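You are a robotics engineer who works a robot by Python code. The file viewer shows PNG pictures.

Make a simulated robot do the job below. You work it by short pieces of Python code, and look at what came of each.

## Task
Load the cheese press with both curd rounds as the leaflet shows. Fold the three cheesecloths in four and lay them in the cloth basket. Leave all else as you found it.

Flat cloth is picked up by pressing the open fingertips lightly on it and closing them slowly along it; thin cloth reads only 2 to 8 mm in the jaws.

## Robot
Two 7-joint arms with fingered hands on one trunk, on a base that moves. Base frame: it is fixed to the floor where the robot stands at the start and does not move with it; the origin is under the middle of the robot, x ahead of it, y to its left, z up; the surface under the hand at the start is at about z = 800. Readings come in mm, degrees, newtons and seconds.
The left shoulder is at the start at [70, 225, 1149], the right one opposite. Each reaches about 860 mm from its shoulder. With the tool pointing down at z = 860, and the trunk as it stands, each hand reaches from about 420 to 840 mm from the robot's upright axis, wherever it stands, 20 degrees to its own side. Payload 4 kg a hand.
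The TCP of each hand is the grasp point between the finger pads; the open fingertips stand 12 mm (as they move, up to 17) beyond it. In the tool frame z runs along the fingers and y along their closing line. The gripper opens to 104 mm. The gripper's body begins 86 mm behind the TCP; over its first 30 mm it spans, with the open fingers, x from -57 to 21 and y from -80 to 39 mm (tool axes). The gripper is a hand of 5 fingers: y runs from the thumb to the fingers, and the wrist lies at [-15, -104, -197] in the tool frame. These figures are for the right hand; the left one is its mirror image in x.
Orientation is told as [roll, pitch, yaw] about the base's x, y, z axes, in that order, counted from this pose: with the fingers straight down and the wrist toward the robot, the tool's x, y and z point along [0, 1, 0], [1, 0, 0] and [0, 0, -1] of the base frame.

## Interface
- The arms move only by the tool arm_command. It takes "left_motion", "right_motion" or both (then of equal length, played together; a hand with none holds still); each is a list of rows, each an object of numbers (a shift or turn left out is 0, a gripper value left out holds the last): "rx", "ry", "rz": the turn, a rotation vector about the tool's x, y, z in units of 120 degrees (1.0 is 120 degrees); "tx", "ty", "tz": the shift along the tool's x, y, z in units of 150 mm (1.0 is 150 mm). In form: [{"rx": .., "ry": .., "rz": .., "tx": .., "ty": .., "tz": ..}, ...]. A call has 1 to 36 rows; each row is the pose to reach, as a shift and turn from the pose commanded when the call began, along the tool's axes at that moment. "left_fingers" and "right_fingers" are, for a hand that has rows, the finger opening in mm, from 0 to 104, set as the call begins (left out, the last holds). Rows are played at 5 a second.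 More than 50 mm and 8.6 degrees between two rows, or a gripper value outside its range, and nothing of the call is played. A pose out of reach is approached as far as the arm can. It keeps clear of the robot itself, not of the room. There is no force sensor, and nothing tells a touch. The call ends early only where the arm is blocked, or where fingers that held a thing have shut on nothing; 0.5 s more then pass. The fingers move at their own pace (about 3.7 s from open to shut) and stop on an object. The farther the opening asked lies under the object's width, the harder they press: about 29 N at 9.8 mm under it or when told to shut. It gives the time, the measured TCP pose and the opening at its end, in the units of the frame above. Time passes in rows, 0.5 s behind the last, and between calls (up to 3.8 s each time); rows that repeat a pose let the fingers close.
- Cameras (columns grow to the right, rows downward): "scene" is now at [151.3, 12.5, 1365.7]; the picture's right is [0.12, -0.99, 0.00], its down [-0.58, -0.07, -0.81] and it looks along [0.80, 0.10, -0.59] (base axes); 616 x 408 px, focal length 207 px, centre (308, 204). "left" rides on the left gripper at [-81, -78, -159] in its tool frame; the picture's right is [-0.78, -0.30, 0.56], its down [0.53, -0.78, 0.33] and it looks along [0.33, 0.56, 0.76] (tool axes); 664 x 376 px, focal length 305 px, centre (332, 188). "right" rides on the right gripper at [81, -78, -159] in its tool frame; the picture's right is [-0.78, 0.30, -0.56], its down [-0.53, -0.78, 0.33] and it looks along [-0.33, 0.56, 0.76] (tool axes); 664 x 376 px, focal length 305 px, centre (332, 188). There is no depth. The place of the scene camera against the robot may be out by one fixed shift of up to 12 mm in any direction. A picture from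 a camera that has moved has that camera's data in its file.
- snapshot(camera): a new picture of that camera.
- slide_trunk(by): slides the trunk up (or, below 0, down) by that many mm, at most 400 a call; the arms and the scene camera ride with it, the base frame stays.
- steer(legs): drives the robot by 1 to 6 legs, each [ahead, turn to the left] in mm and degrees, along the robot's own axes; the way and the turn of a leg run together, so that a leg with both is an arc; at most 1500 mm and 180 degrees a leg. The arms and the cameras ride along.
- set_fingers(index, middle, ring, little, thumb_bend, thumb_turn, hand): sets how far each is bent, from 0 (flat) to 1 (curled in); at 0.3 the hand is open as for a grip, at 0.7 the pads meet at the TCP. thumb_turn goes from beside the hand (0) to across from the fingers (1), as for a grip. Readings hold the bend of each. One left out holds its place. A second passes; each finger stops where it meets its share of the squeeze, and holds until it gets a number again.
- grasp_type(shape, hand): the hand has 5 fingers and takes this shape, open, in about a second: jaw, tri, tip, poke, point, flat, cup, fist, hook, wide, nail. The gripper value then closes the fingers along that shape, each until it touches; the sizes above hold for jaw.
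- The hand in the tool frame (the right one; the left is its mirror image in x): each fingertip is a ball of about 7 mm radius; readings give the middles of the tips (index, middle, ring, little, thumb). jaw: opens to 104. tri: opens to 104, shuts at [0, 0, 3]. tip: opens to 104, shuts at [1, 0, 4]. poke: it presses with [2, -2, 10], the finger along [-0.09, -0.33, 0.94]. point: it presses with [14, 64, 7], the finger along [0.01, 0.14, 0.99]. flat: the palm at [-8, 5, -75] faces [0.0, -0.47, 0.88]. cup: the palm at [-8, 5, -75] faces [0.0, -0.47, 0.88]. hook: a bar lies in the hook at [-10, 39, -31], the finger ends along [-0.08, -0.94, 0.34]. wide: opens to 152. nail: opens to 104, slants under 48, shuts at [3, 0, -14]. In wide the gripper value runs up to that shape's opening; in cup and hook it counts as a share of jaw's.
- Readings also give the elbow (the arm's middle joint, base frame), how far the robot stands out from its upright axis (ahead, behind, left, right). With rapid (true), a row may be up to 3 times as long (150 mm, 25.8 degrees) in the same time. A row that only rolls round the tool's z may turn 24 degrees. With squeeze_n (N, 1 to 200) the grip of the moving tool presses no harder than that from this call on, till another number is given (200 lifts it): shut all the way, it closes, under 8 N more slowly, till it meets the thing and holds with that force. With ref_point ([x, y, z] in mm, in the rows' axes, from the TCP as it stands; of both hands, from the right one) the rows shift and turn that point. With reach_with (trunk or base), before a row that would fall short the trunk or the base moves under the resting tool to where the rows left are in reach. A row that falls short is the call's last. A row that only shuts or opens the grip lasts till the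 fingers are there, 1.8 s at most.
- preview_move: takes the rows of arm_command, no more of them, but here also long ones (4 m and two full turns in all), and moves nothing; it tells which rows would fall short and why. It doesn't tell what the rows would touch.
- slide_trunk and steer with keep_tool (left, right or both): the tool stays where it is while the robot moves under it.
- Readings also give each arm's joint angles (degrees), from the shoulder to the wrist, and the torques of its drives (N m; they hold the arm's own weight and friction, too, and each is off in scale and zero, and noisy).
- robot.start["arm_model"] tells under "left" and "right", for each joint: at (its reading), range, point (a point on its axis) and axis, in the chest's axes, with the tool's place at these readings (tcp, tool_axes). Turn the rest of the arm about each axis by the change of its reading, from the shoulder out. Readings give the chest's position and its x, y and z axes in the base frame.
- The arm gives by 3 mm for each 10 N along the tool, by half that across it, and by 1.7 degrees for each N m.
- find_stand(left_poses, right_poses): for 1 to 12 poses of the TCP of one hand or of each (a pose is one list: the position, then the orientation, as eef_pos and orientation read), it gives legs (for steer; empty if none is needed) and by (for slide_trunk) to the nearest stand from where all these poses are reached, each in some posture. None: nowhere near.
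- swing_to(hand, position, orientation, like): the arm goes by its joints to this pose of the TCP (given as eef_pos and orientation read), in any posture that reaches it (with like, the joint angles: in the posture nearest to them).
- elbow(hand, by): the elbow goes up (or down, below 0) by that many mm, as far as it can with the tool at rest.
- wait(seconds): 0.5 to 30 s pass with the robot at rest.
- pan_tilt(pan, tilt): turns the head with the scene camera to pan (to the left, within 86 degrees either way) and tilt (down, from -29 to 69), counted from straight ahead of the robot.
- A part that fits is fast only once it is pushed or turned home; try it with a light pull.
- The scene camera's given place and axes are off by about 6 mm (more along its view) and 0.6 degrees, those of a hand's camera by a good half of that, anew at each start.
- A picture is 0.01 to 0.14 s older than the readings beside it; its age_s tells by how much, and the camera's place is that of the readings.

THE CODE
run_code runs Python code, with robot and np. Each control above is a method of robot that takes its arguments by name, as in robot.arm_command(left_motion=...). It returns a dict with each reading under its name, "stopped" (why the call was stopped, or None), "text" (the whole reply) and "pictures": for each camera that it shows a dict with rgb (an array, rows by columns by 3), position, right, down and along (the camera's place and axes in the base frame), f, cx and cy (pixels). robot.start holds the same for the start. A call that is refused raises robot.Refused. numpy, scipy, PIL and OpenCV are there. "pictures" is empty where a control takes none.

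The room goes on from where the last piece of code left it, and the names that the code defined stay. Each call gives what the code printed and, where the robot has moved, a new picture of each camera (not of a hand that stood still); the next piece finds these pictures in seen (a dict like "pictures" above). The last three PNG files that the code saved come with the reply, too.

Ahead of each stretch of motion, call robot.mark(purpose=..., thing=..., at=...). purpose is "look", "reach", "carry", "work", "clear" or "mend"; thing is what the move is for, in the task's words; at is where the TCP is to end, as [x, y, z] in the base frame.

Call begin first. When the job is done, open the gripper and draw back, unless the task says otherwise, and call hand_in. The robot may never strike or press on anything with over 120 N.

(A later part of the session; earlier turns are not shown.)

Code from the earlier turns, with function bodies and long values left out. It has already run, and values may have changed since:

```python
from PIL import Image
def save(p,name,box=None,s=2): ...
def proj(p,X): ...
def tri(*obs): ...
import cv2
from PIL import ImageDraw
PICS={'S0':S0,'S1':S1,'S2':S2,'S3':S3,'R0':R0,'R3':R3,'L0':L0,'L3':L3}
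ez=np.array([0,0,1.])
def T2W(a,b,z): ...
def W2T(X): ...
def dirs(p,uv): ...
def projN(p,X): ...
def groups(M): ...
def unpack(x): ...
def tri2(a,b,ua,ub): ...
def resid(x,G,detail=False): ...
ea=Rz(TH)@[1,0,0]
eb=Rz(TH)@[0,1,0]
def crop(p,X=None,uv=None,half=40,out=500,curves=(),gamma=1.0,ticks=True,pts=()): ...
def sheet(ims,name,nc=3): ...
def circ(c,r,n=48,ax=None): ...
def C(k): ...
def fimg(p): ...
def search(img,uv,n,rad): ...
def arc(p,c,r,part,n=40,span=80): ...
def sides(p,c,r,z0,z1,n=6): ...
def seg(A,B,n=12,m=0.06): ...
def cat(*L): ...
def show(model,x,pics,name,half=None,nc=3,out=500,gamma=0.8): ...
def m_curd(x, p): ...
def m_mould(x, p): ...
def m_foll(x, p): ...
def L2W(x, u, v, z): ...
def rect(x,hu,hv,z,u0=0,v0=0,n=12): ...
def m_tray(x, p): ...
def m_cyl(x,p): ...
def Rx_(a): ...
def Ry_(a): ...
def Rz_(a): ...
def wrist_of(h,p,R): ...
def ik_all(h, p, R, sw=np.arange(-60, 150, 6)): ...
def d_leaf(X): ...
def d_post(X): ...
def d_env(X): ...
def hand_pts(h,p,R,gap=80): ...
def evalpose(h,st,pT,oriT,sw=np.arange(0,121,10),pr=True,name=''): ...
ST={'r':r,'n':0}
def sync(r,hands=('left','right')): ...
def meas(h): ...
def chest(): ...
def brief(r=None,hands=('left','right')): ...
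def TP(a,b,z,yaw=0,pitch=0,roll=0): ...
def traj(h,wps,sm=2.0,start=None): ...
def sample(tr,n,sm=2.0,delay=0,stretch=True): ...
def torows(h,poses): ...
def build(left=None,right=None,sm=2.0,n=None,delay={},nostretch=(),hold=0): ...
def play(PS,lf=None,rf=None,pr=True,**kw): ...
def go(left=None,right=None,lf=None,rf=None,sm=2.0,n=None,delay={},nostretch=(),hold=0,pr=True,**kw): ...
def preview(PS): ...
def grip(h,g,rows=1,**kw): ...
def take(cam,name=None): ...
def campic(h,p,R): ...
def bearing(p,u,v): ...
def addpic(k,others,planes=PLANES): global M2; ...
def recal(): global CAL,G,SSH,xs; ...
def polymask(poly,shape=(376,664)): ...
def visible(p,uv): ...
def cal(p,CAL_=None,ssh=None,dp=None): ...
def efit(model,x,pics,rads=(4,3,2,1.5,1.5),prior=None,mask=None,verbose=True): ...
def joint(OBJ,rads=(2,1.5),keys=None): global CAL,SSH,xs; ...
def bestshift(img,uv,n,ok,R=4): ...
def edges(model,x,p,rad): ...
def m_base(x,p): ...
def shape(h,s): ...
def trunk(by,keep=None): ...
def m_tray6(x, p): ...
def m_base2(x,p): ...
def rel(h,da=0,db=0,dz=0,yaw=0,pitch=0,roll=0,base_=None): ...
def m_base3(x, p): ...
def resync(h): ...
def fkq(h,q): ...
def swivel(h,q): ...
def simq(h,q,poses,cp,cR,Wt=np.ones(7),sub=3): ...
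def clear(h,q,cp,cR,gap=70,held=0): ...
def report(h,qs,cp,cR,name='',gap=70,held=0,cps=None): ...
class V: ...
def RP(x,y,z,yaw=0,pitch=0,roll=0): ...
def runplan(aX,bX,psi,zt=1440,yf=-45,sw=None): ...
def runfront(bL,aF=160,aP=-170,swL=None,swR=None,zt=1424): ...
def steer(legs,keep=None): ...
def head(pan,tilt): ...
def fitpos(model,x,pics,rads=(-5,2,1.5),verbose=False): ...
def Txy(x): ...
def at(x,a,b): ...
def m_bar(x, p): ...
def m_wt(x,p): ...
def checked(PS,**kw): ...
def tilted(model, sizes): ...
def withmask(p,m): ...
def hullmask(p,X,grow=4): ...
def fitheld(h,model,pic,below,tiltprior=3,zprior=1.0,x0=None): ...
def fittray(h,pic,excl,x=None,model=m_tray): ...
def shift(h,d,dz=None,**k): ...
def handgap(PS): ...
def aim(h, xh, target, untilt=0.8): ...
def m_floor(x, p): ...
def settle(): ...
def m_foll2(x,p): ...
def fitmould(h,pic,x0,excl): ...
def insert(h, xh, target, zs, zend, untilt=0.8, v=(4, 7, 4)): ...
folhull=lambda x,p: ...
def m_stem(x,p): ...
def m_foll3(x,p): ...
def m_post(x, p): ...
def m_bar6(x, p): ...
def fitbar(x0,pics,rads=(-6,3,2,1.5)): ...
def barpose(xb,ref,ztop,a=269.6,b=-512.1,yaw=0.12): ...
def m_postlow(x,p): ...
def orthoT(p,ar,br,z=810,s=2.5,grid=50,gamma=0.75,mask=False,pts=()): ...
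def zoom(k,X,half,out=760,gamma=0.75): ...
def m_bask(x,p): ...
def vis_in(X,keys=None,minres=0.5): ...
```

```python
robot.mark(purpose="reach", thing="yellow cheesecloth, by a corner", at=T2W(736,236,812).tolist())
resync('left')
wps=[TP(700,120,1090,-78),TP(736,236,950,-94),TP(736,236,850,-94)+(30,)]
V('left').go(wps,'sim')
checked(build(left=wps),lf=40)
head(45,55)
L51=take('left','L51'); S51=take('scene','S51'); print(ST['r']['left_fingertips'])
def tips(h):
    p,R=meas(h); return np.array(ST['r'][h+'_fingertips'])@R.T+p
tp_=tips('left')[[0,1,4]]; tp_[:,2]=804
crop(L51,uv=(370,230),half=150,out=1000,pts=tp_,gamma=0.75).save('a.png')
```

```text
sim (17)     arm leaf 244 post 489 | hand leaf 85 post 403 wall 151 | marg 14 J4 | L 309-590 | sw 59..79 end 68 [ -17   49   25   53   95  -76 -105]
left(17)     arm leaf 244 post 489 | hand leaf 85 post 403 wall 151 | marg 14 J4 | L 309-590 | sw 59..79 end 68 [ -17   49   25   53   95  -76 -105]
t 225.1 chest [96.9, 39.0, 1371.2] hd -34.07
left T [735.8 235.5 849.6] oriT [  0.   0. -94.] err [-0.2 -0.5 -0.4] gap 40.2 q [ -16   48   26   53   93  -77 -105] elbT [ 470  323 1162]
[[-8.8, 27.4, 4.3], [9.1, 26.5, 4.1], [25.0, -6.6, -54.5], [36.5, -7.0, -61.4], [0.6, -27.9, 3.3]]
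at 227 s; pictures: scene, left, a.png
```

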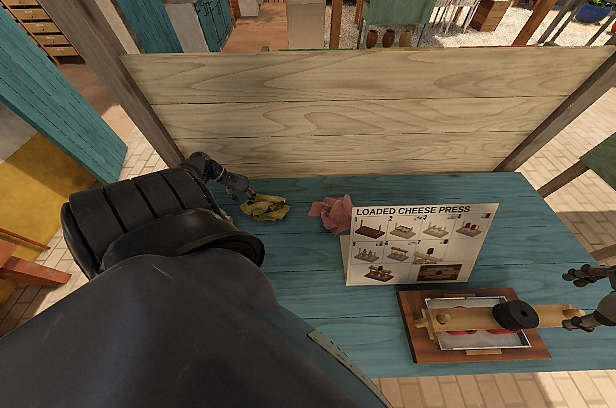

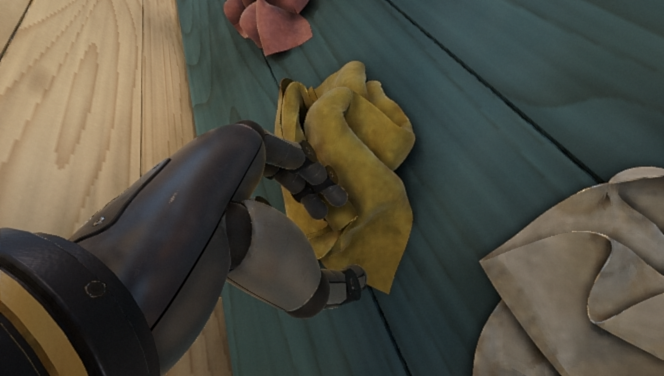

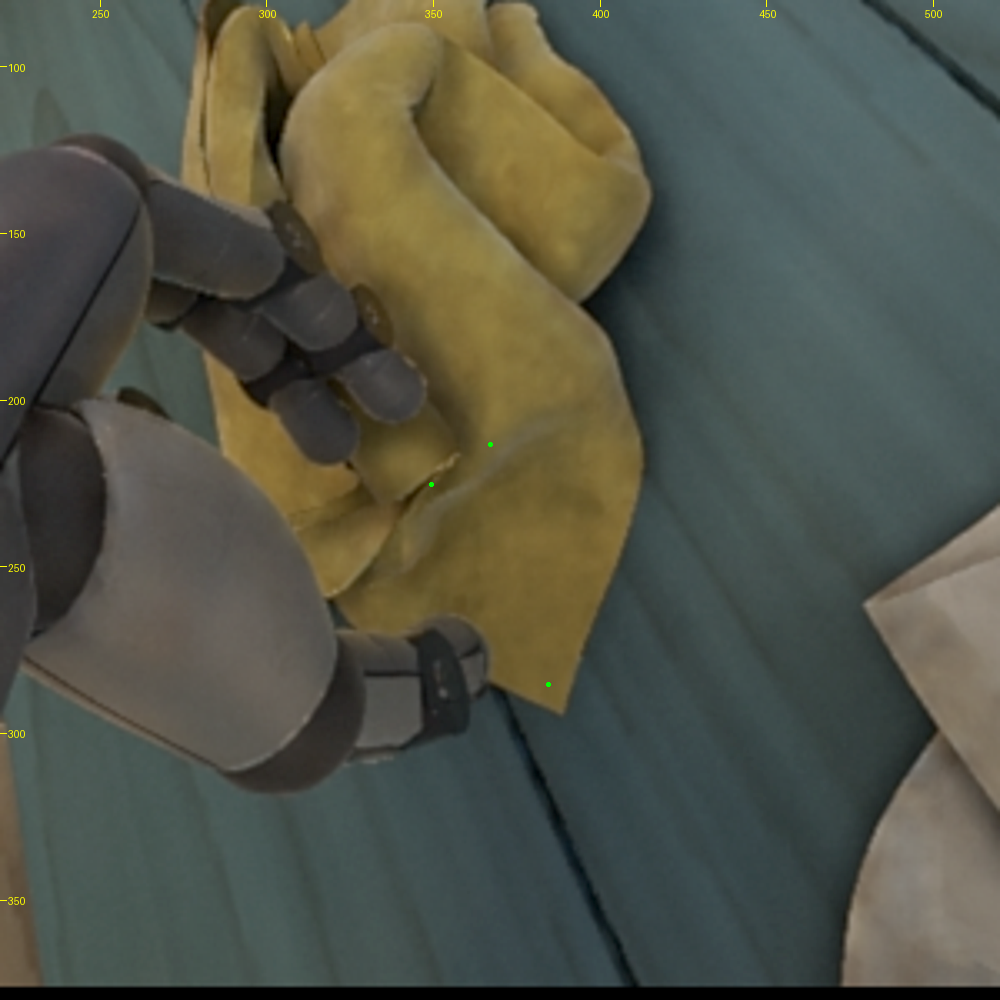

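```python
resync('left')
go(left=[TP(736.5,242,826,-94)+(12,),TP(736.5,242,811.5,-94)+(5,)],lf=28,hold=1)
print(ST['r']['left_fingertips'],ST['r']['left_joint torques'])
L52=take('left','L52')
grip('left',0,rows=3,squeeze_n=20)
print(ST['r']['left_fingertips'],ST['r']['left_joint torques'])
L53=take('left','L53')
sheet([crop(L52,uv=(335,235),half=80,out=700,gamma=0.75),crop(L53,uv=(335,235),half=80,out=700,gamma=0.75)],'a.png',2)
```

```text
t 228.7 chest [96.4, 38.5, 1371.3] hd -34.06
left T [736.5 241.2 813.3] oriT [  0.1  -0.2 -94. ] err [-0.  -0.8  1.8] gap 27.8 q [  -8   47   22   40   91  -76 -114] elbT [ 487  298 1152]
[[-9.4, 21.3, 4.2], [8.9, 19.8, 3.0], [24.9, -6.5, -56.2], [37.7, -7.8, -61.8], [0.2, -21.8, 3.6]] [2.01, 12.85, 1.62, 1.56, 0.21, 0.05, -0.06]
t 230.6 chest [96.6, 38.7, 1371.2] hd -34.06
left T [736.8 242.  812.8] oriT [  0.1   0.  -94. ] err [ 0.3 -0.   1.3] gap 0.0 q [  -8   47   22   40   91  -76 -114] elbT [ 487  298 1152]
[[-7.8, -1.2, 3.4], [9.1, -2.1, 3.4], [24.9, -7.1, -57.3], [36.1, -7.2, -63.4], [1.2, -4.2, 4.5]] [2.05, 12.65, 1.6, 2.01, 0.27, 0.03, -0.03]
at 231 s; pictures: scene, left, a.png
```

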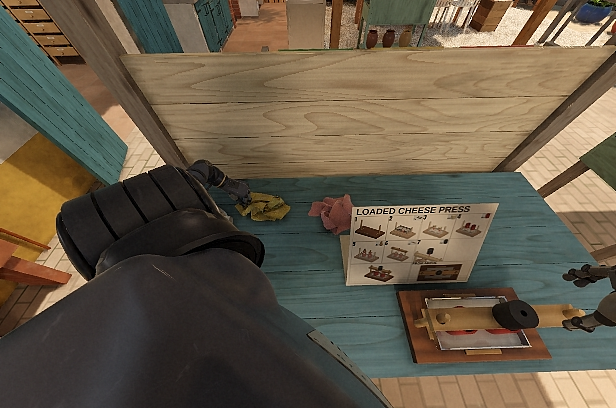

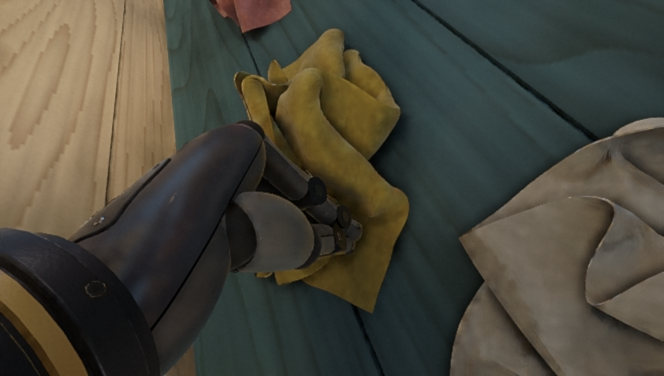

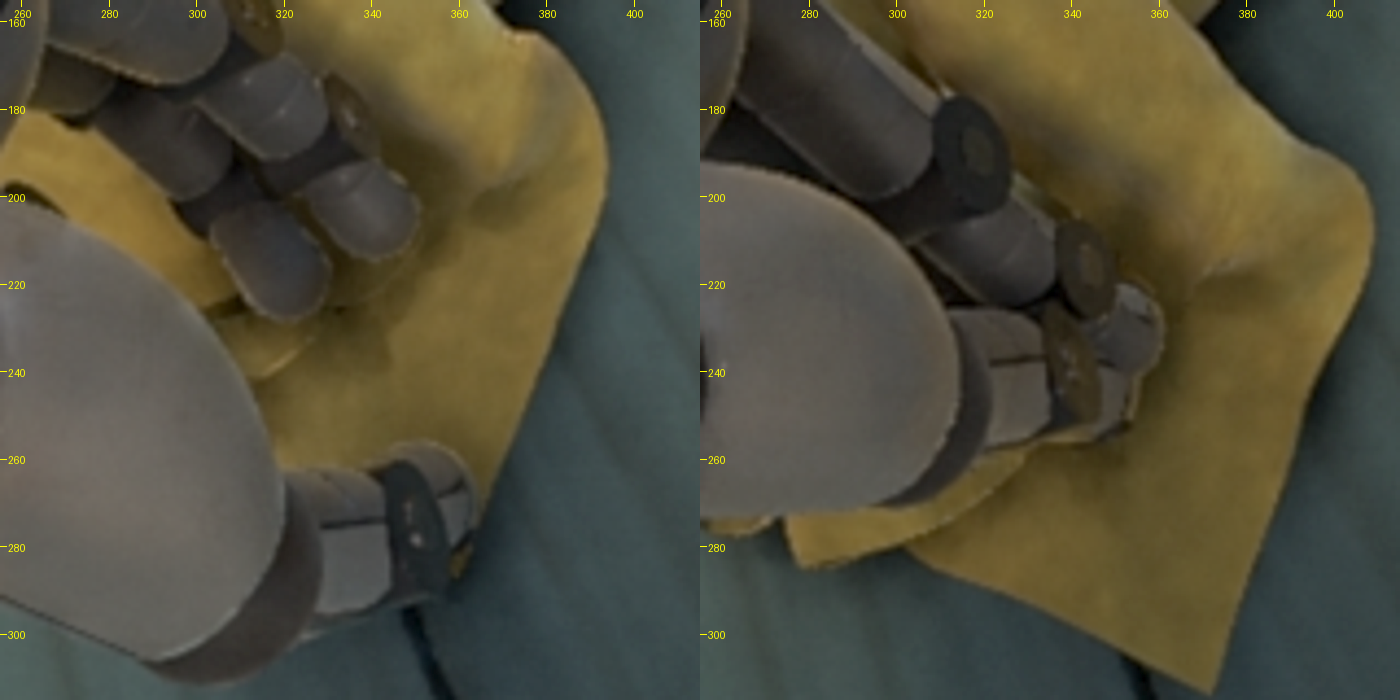

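```python
robot.mark(purpose="mend", thing="yellow cheesecloth, corner missed", at=T2W(736,255,812).tolist())
go(left=[rel('left',0,4,28)+(14,)],sm=1)
go(left=[rel('left',0,10,5)+(10,)],lf=40,n=5,sm=1)
L54=take('left','L54')
tp_=tips('left')[[0,1,4]]; tp_[:,2]=804
sheet([crop(L54,uv=(360,240),half=110,out=750,pts=tp_,gamma=0.75),orthoT(L54,(660,810),(170,320),z=804,s=5,grid=25,pts=[W2T(x) for x in tp_])],'a.png',2)
```

```text
t 232.2 chest [97.1, 39.0, 1371.2] hd -34.07
left T [736.6 246.2 839.7] oriT [  0.   0. -94.] err [0.1 0.2 0.2] gap 0.0 q [ -14   48   26   48   92  -77 -109] elbT [ 476  318 1161]
t 233.7 chest [97.0, 39.0, 1371.2] hd -34.06
left T [736.5 256.  844.9] oriT [  0.   0. -94.] err [-0.  -0.   0.4] gap 40.5 q [ -15   49   26   48   93  -78 -109] elbT [ 476  321 1164]
at 234 s; pictures: scene, left, a.png
```

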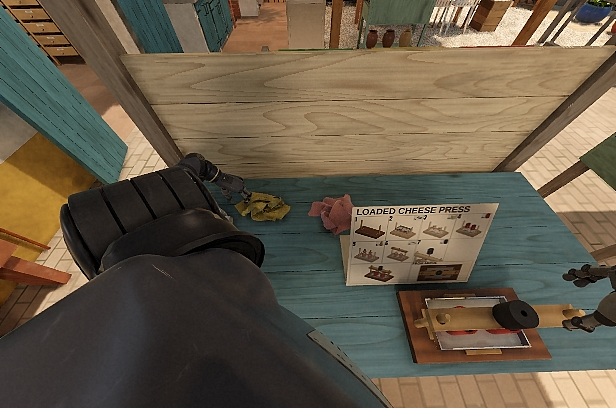

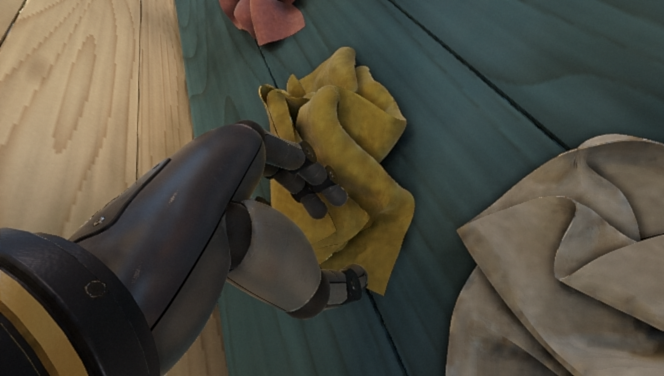

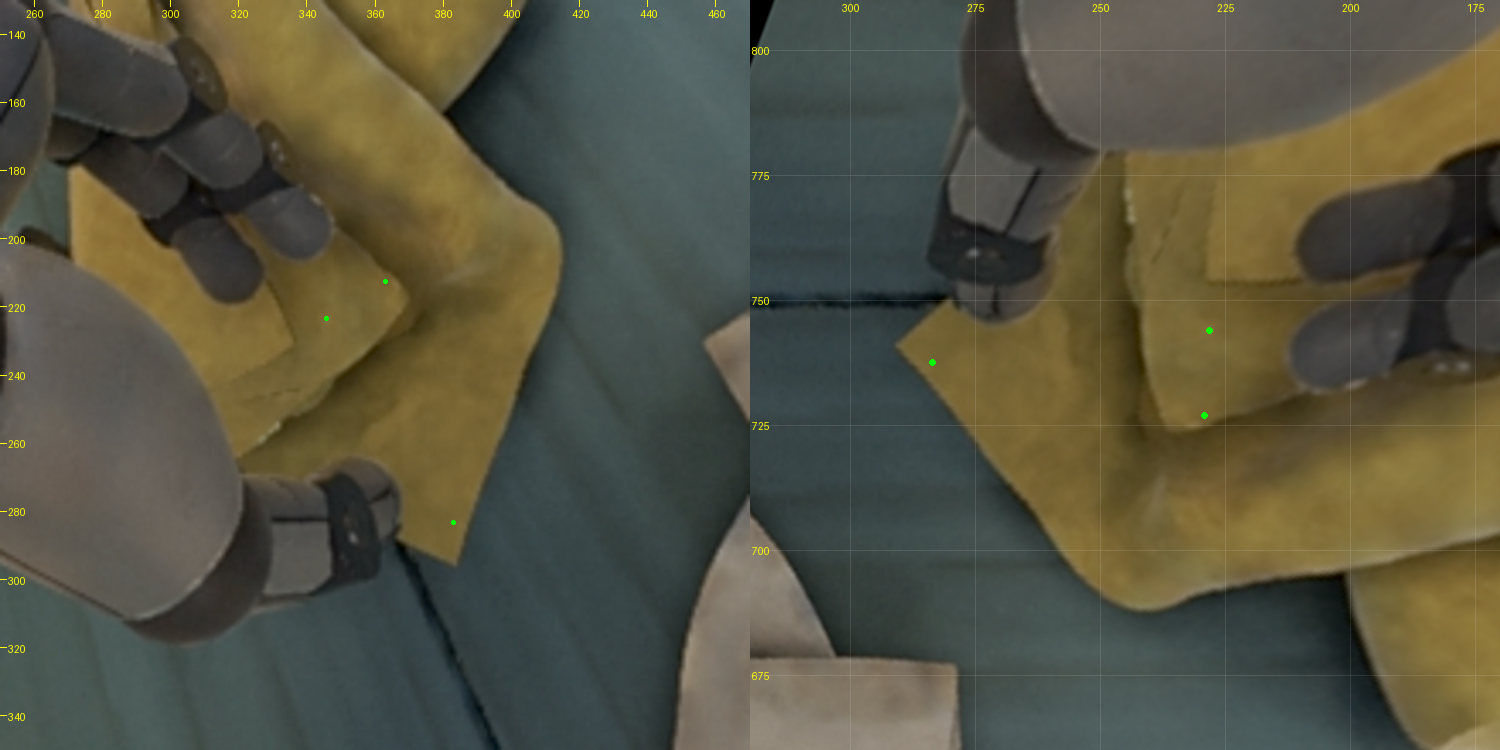

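```python
shape('left','jaw')
go(left=[TP(739,254.5,836,0)],lf=36,hold=1)
L55=take('left','L55'); print(ST['r']['left_fingertips'])
tp_=tips('left')[[0,1,2,4]]; tp_[:,2]=804
sheet([crop(L55,uv=(360,240),half=110,out=750,pts=tp_,gamma=0.75),orthoT(L55,(660,810),(170,320),z=804,s=5,grid=25,pts=[W2T(x) for x in tp_])],'a.png',2)
```

```text
t 238.3 chest [97.1, 39.1, 1370.2] hd -34.06
left T [738.4 254.3 836. ] oriT [0.  0.  0.1] err [-0.6 -0.2  0. ] gap 36.7 q [-26  21  42  88  26 -46  10] elbT [ 329  295 1090]
[[-5.8, 25.7, 3.8], [11.2, 25.1, 4.4], [27.3, 25.9, 1.4], [42.7, 28.0, -12.2], [0.8, -26.2, 3.6]]
at 238 s; pictures: scene, left, a.png
```

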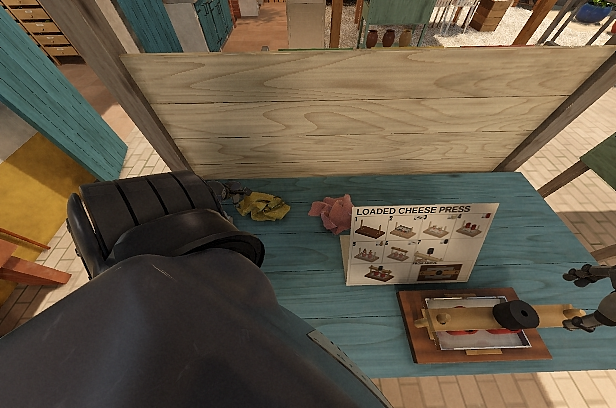

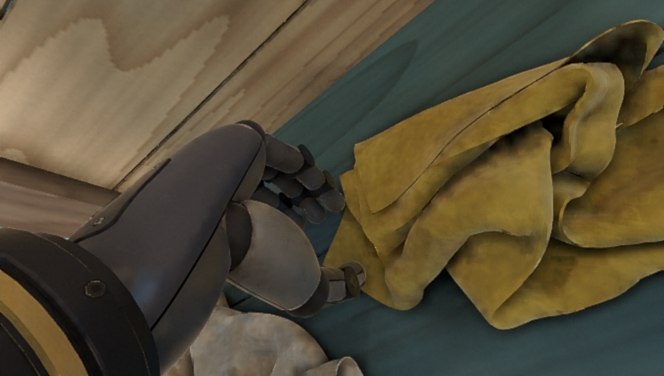

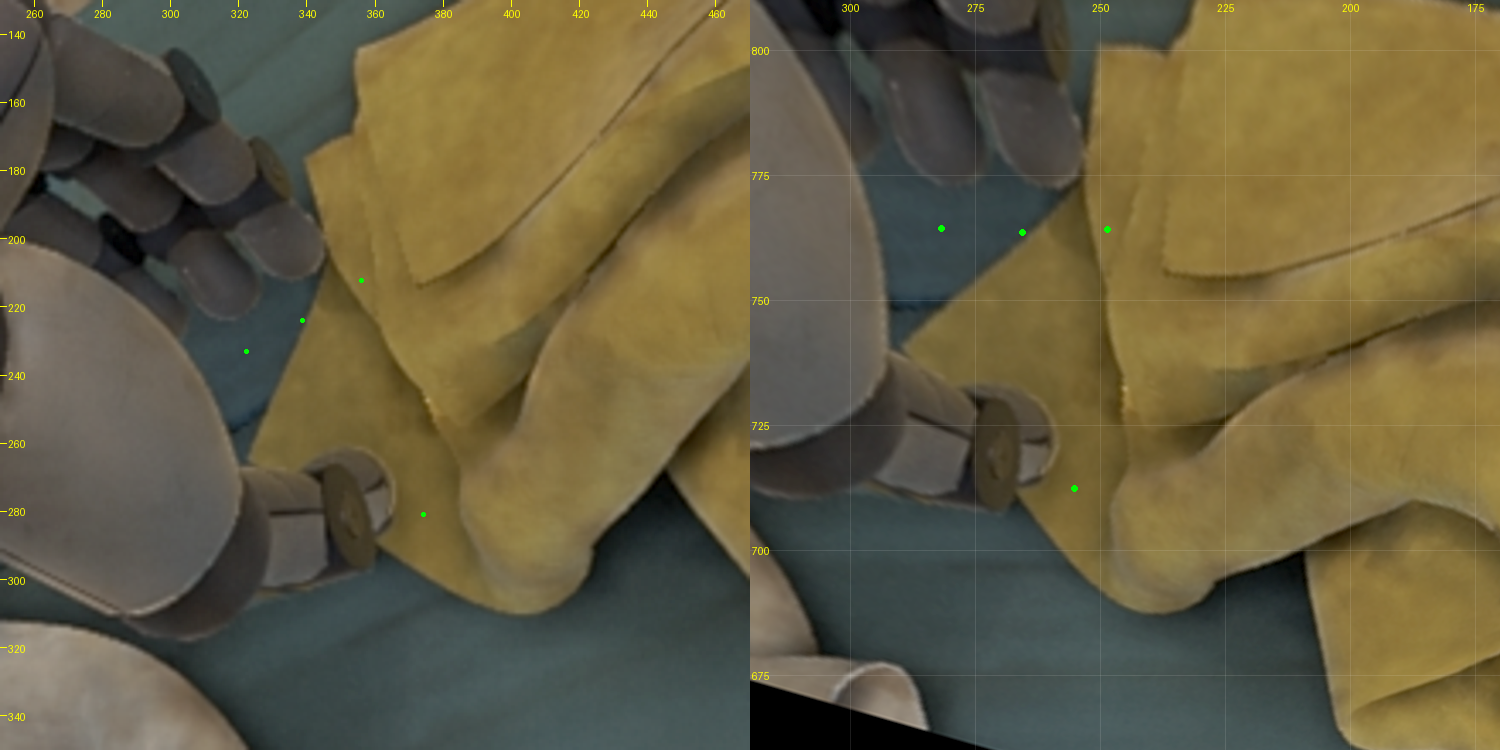

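```python
resync('left')
go(left=[TP(733.5,257,820,0)+(10,),TP(733.5,257,809.5,0)+(4,)],hold=2,sm=1)
print(ST['r']['left_fingertips'],ST['r']['left_joint torques'])
L56=take('left','L56')
grip('left',0,rows=3,squeeze_n=25)
print(ST['r']['left_fingertips'],ST['r']['left_joint torques'])
L57=take('left','L57')
sheet([crop(L56,uv=(335,235),half=80,out=700,gamma=0.75),crop(L57,uv=(335,235),half=80,out=700,gamma=0.75)],'a.png',2)
```

```text
t 240.3 chest [96.2, 38.6, 1370.2] hd -34.06
left T [734.2 257.1 812.6] oriT [ 0.1 -0.3  0. ] err [0.7 0.1 3.1] gap 35.9 q [-25  20  41  84  26 -42   8] elbT [ 329  290 1087]
[[-5.8, 25.7, 3.8], [11.2, 25.1, 4.4], [27.3, 25.9, 1.4], [42.7, 28.0, -12.2], [0.8, -26.2, 3.6]] [-1.6, 6.58, 1.63, 3.35, 0.04, 0.39, -0.05]
t 243.2 chest [96.2, 38.5, 1370.3] hd -34.06
left T [734.3 257.5 812.4] oriT [ 0.1 -0.2  0.1] err [0.8 0.5 2.9] gap 0.0 q [-25  20  41  84  27 -42   8] elbT [ 330  290 1088]
[[-7.4, 4.5, 4.5], [9.7, -1.9, 2.9], [27.1, -0.5, 0.2], [42.8, 1.0, -12.2], [-0.6, -1.4, 1.6]] [-0.86, 7.16, 1.21, 2.69, 0.0, 0.26, -0.03]
at 243 s; pictures: scene, left, a.png
```

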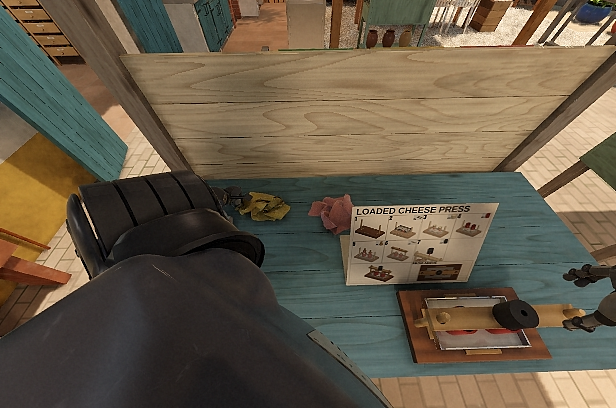

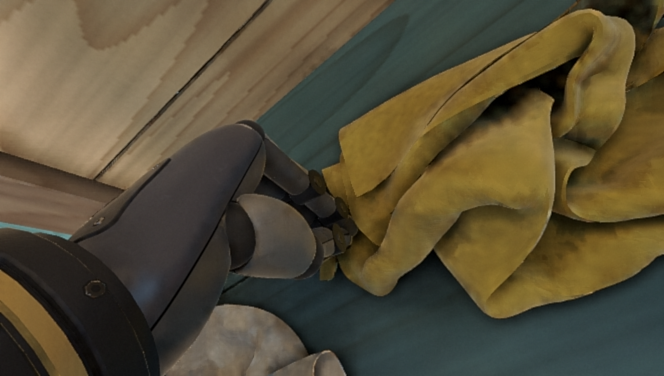

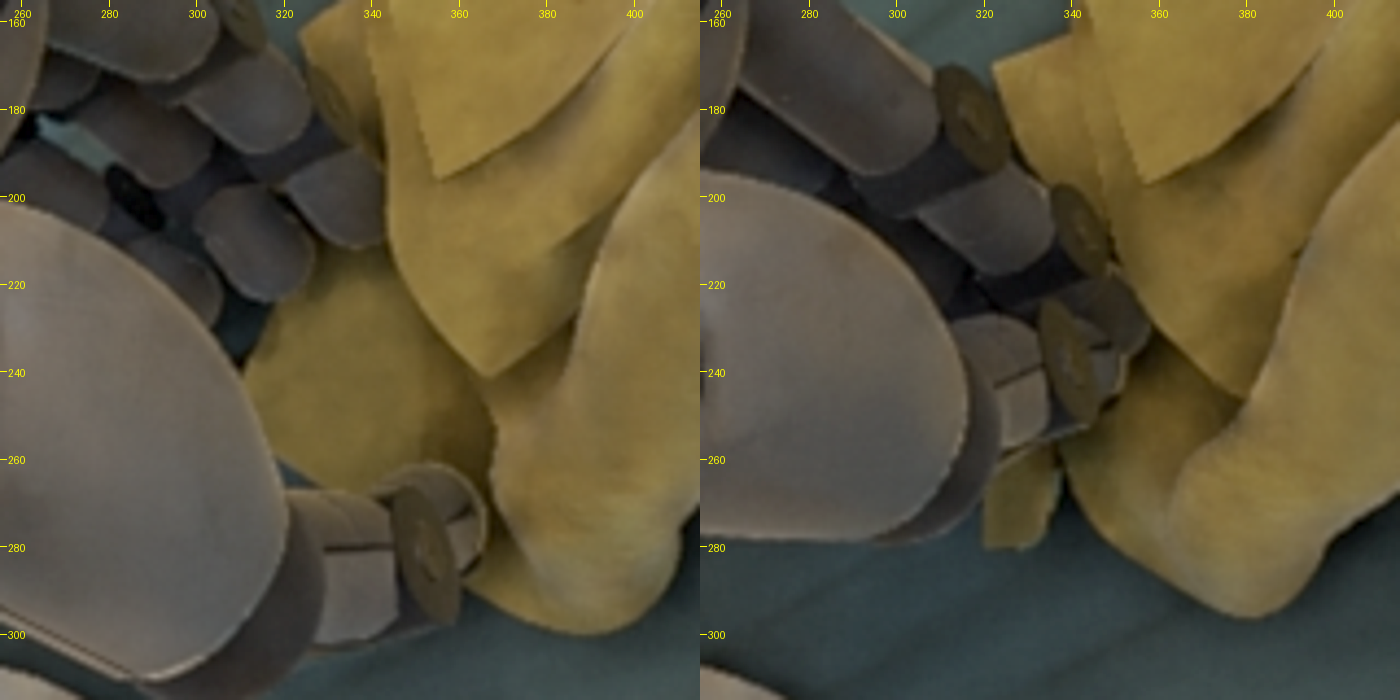

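```python
import inspect
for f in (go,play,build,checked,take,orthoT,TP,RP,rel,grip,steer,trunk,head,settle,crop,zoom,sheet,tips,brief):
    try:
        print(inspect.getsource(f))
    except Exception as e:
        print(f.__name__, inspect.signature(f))
```

```text
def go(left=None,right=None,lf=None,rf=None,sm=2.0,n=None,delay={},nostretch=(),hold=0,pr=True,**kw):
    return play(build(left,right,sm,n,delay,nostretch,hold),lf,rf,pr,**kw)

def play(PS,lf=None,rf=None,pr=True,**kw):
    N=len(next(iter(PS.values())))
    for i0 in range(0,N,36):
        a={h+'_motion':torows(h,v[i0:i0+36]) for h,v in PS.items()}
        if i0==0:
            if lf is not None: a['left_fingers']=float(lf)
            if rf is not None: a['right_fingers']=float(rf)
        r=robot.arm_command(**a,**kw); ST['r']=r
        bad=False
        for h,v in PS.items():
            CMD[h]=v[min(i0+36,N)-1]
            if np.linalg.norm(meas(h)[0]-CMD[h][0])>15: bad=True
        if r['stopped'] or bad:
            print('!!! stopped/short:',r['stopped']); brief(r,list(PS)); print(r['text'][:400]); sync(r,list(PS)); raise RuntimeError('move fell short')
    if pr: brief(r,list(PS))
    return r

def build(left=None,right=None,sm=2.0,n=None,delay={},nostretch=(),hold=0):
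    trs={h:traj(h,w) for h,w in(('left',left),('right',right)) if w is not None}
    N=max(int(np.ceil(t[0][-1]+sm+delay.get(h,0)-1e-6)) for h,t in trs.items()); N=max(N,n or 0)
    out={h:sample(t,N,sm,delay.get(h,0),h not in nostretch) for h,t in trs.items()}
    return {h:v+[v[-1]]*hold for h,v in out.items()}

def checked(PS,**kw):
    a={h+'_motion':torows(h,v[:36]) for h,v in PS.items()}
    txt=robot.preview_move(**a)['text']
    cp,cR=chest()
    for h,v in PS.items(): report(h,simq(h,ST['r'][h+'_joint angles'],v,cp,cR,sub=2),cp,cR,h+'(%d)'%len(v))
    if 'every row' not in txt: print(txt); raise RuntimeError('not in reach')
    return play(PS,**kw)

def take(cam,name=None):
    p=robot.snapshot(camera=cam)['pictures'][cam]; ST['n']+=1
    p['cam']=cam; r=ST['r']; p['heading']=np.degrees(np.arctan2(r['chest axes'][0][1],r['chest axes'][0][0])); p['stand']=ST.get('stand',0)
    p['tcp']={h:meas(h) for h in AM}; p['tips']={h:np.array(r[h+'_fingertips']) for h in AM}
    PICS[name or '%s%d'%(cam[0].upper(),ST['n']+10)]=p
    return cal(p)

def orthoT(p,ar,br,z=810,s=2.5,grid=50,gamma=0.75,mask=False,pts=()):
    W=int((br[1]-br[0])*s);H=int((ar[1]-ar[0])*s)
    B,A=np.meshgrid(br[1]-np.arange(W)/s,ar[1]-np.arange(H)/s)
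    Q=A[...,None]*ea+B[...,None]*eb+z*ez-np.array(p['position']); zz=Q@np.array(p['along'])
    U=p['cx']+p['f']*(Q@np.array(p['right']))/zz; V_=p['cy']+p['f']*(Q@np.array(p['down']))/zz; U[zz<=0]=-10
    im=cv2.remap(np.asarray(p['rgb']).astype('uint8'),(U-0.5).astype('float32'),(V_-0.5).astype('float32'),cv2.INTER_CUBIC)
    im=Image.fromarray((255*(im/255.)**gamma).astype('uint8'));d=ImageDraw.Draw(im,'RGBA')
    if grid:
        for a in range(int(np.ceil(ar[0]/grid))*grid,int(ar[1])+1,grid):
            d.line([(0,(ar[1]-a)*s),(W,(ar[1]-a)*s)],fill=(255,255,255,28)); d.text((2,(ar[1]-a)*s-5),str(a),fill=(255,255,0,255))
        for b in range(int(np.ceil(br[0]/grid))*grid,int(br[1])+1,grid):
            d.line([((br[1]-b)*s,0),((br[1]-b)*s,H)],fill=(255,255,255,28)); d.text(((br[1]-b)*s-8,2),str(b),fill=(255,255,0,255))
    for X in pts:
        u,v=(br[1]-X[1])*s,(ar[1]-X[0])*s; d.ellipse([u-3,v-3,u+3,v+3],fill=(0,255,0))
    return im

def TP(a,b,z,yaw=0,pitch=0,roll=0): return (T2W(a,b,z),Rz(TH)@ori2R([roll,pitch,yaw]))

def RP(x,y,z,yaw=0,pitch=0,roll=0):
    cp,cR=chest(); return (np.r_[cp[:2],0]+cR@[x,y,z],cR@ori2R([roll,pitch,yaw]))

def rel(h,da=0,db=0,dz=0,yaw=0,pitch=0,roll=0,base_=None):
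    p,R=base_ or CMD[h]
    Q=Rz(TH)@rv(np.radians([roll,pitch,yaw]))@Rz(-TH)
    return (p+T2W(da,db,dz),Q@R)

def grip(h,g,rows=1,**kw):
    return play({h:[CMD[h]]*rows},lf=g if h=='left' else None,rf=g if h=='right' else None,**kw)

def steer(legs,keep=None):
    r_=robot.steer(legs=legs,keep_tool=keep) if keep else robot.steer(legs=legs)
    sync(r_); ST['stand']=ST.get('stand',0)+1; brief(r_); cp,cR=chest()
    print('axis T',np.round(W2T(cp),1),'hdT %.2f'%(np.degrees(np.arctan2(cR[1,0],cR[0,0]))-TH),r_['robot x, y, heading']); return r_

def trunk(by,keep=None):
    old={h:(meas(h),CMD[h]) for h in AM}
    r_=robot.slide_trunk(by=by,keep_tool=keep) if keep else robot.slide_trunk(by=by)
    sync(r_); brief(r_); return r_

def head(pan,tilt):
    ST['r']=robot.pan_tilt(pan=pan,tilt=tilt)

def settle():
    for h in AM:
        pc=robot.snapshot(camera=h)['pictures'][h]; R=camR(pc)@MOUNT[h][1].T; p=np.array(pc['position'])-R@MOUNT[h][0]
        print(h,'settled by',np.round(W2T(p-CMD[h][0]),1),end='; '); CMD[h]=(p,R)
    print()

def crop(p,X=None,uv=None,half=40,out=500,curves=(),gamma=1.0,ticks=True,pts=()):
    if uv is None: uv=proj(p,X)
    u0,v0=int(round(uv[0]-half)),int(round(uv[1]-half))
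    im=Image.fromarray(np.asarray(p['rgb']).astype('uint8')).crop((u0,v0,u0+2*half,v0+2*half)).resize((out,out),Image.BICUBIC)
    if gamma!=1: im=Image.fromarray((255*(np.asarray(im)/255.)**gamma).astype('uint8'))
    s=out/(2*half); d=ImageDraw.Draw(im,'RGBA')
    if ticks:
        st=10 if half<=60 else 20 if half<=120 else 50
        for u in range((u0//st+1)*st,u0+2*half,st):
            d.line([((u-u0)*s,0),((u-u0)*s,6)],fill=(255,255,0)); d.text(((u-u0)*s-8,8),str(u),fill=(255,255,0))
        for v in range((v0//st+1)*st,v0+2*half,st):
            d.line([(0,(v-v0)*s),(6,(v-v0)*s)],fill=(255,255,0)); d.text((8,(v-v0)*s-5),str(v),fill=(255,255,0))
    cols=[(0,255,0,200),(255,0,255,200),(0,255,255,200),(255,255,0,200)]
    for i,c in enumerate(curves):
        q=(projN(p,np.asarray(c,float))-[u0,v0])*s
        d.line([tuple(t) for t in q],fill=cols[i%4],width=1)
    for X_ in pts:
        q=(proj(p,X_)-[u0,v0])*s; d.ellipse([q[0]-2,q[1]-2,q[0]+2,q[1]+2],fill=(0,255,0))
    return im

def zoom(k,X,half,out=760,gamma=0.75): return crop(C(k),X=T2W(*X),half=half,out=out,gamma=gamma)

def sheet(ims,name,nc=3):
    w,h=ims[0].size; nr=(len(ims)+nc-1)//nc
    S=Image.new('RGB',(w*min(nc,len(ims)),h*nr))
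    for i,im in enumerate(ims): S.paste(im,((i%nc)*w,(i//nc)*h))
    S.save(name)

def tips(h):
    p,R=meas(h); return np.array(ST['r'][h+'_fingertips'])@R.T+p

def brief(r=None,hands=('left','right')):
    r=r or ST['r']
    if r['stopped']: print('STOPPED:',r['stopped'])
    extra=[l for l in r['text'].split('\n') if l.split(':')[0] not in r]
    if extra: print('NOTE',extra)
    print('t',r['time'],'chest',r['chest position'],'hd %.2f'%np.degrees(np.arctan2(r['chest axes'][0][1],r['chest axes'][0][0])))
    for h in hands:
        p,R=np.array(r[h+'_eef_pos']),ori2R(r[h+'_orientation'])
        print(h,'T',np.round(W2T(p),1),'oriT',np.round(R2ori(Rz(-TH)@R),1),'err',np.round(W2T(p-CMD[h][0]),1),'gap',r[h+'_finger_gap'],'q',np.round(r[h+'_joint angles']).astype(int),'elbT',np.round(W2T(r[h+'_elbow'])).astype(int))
at 243 s; pictures: none, as the robot has not moved
```

```python
s=take('scene','S58'); l=take('left','L58')
save(s,'a.png',None,2) if False else Image.fromarray(np.asarray(s['rgb']).astype('uint8')).resize((1232,816),Image.BICUBIC).save('a.png')
Image.fromarray(np.asarray(l['rgb']).astype('uint8')).resize((1328,752),Image.BICUBIC).save('b.png')
orthoT(s,(150,900),(-260,620),z=805,s=1.2).save('c.png')
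brief(); print(ST['r']['text'])
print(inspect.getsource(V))
```

```text
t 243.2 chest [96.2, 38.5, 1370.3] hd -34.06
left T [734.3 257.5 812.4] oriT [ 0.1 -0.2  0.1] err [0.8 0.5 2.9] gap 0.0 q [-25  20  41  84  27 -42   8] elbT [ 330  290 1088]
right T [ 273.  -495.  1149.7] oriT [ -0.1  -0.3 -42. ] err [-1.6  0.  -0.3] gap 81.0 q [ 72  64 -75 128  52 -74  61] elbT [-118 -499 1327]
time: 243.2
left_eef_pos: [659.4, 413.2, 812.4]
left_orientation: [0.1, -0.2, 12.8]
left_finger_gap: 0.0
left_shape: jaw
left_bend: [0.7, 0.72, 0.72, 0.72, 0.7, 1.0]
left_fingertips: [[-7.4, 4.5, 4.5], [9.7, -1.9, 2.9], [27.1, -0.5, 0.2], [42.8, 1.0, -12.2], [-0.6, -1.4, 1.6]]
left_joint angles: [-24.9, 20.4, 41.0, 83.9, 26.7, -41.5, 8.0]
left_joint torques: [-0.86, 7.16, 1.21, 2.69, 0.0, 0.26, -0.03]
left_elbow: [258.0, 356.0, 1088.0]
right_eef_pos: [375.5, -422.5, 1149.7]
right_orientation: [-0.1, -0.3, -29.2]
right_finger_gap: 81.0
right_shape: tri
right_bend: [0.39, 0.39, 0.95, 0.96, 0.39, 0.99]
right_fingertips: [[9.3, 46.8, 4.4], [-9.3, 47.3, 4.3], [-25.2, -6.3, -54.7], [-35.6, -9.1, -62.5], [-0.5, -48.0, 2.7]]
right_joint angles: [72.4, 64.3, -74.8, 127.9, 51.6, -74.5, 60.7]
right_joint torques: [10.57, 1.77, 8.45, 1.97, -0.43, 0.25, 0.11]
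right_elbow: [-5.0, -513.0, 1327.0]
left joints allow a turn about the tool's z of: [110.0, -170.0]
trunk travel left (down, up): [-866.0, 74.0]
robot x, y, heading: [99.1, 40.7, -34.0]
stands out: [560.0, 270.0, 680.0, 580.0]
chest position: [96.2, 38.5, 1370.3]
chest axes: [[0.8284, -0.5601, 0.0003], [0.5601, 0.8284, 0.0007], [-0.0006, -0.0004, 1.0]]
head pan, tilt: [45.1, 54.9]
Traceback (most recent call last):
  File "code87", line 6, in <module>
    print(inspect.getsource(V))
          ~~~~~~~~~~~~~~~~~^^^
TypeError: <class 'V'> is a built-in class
at 243 s; pictures: a.png, b.png, c.png
```

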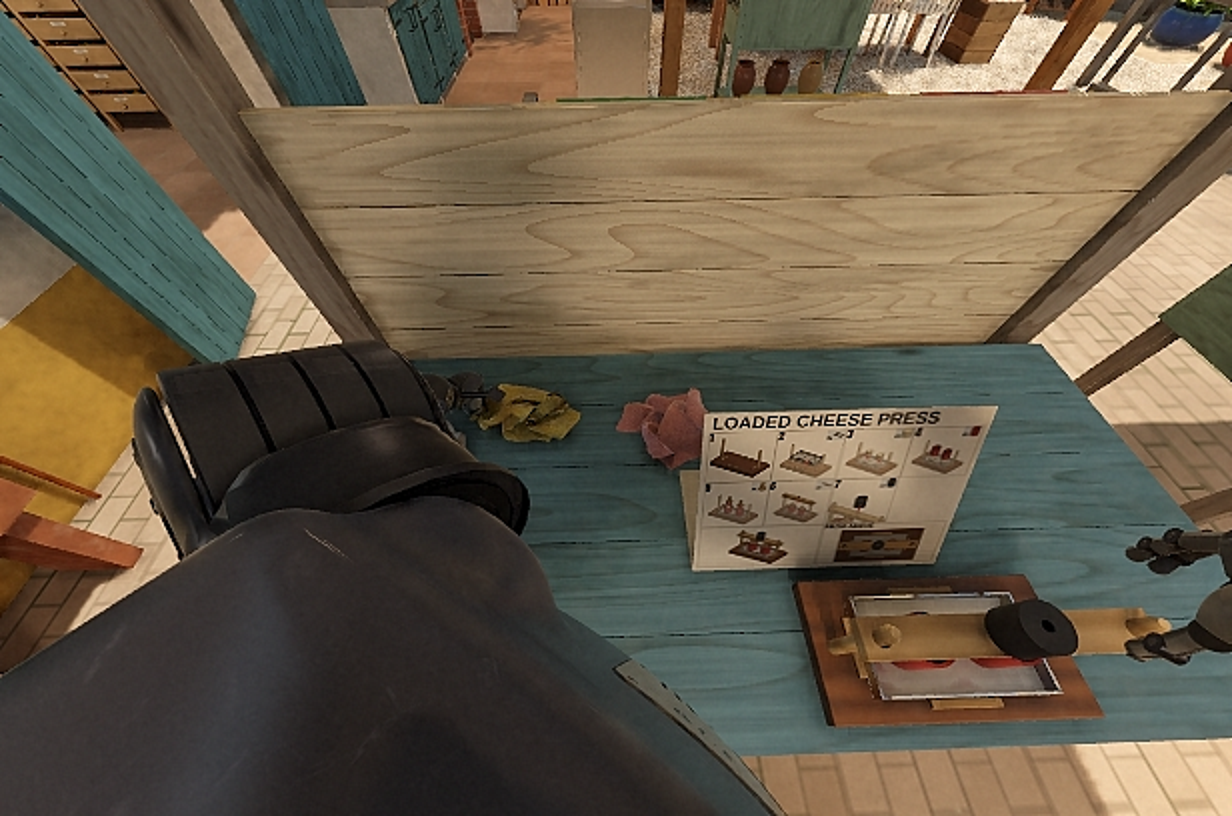

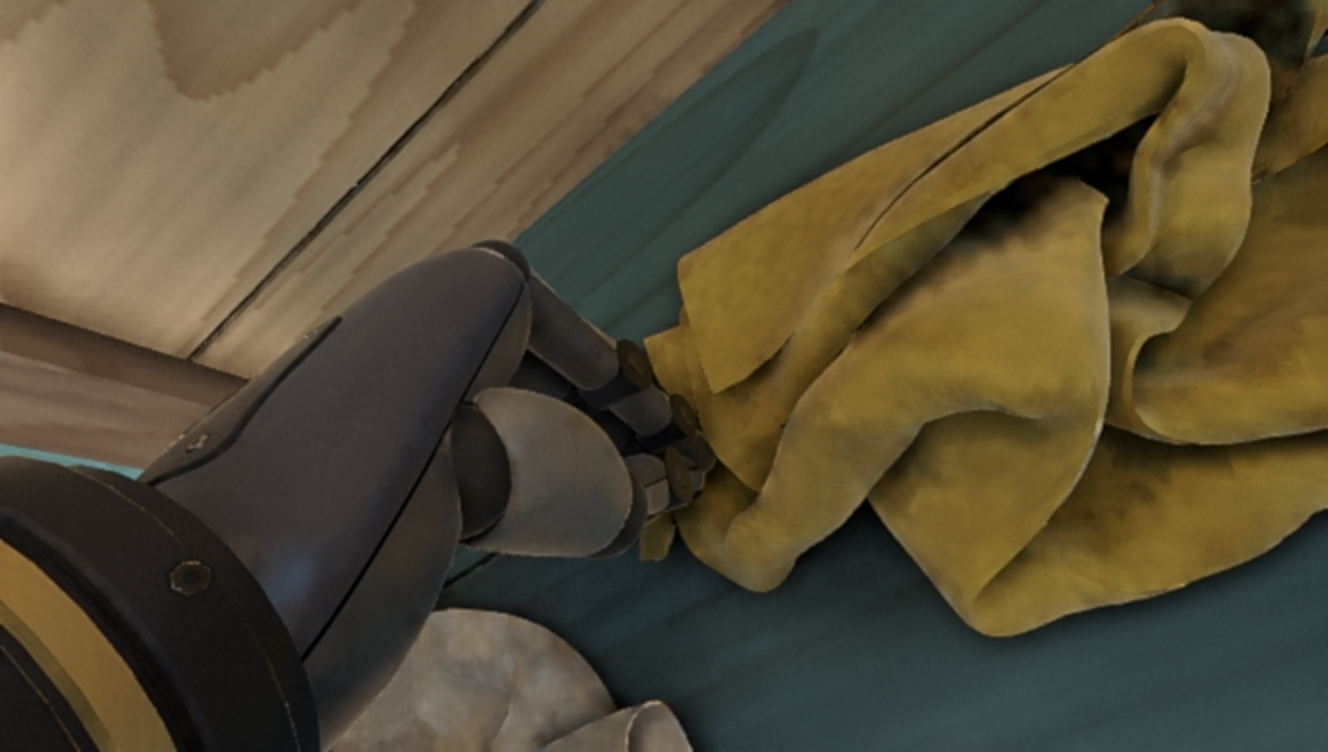

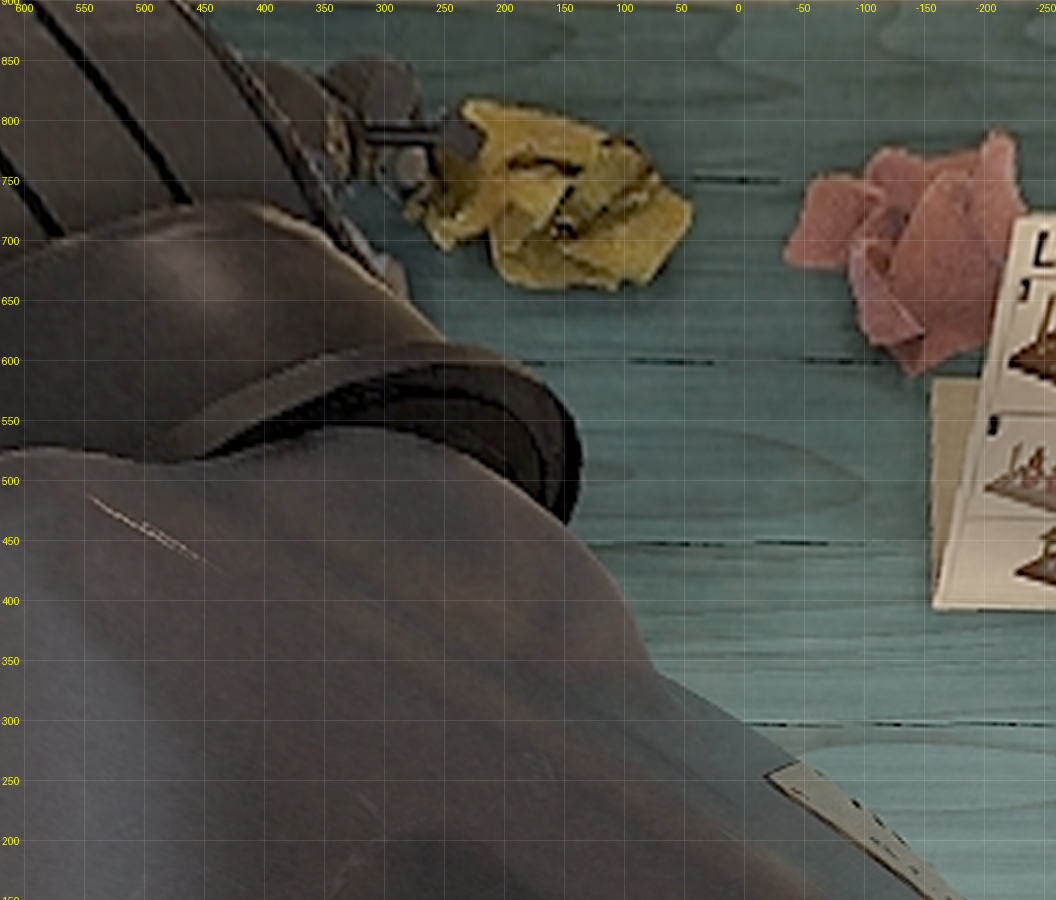

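```python
robot.mark(purpose='carry',thing='yellow cheesecloth',at=list(map(float,T2W(720,245,900))))
try:
    go(left=[rel('left',dz=20)+(8,), TP(720,245,900)+(25,)])
except RuntimeError as e: print(e)
l=take('left','L59'); s=take('scene','S59')
Image.fromarray(np.asarray(l['rgb']).astype('uint8')).resize((1328,752),Image.BICUBIC).save('b.png')
print(ST['r']['left_fingertips'])
```

```text
t 245.2 chest [97.0, 38.9, 1370.2] hd -34.06
left T [720.3 245.6 900.6] oriT [0.1 0.  0.1] err [0.3 0.6 0.6] gap 0.0 q [-30  20  46 103  26 -56  14] elbT [ 309  310 1100]
[[-7.2, 6.1, 5.1], [11.0, -0.8, 1.8], [26.4, 2.9, -0.3], [42.0, 5.4, -11.8], [0.4, 0.2, 1.1]]
at 245 s; pictures: scene, left, b.png
```

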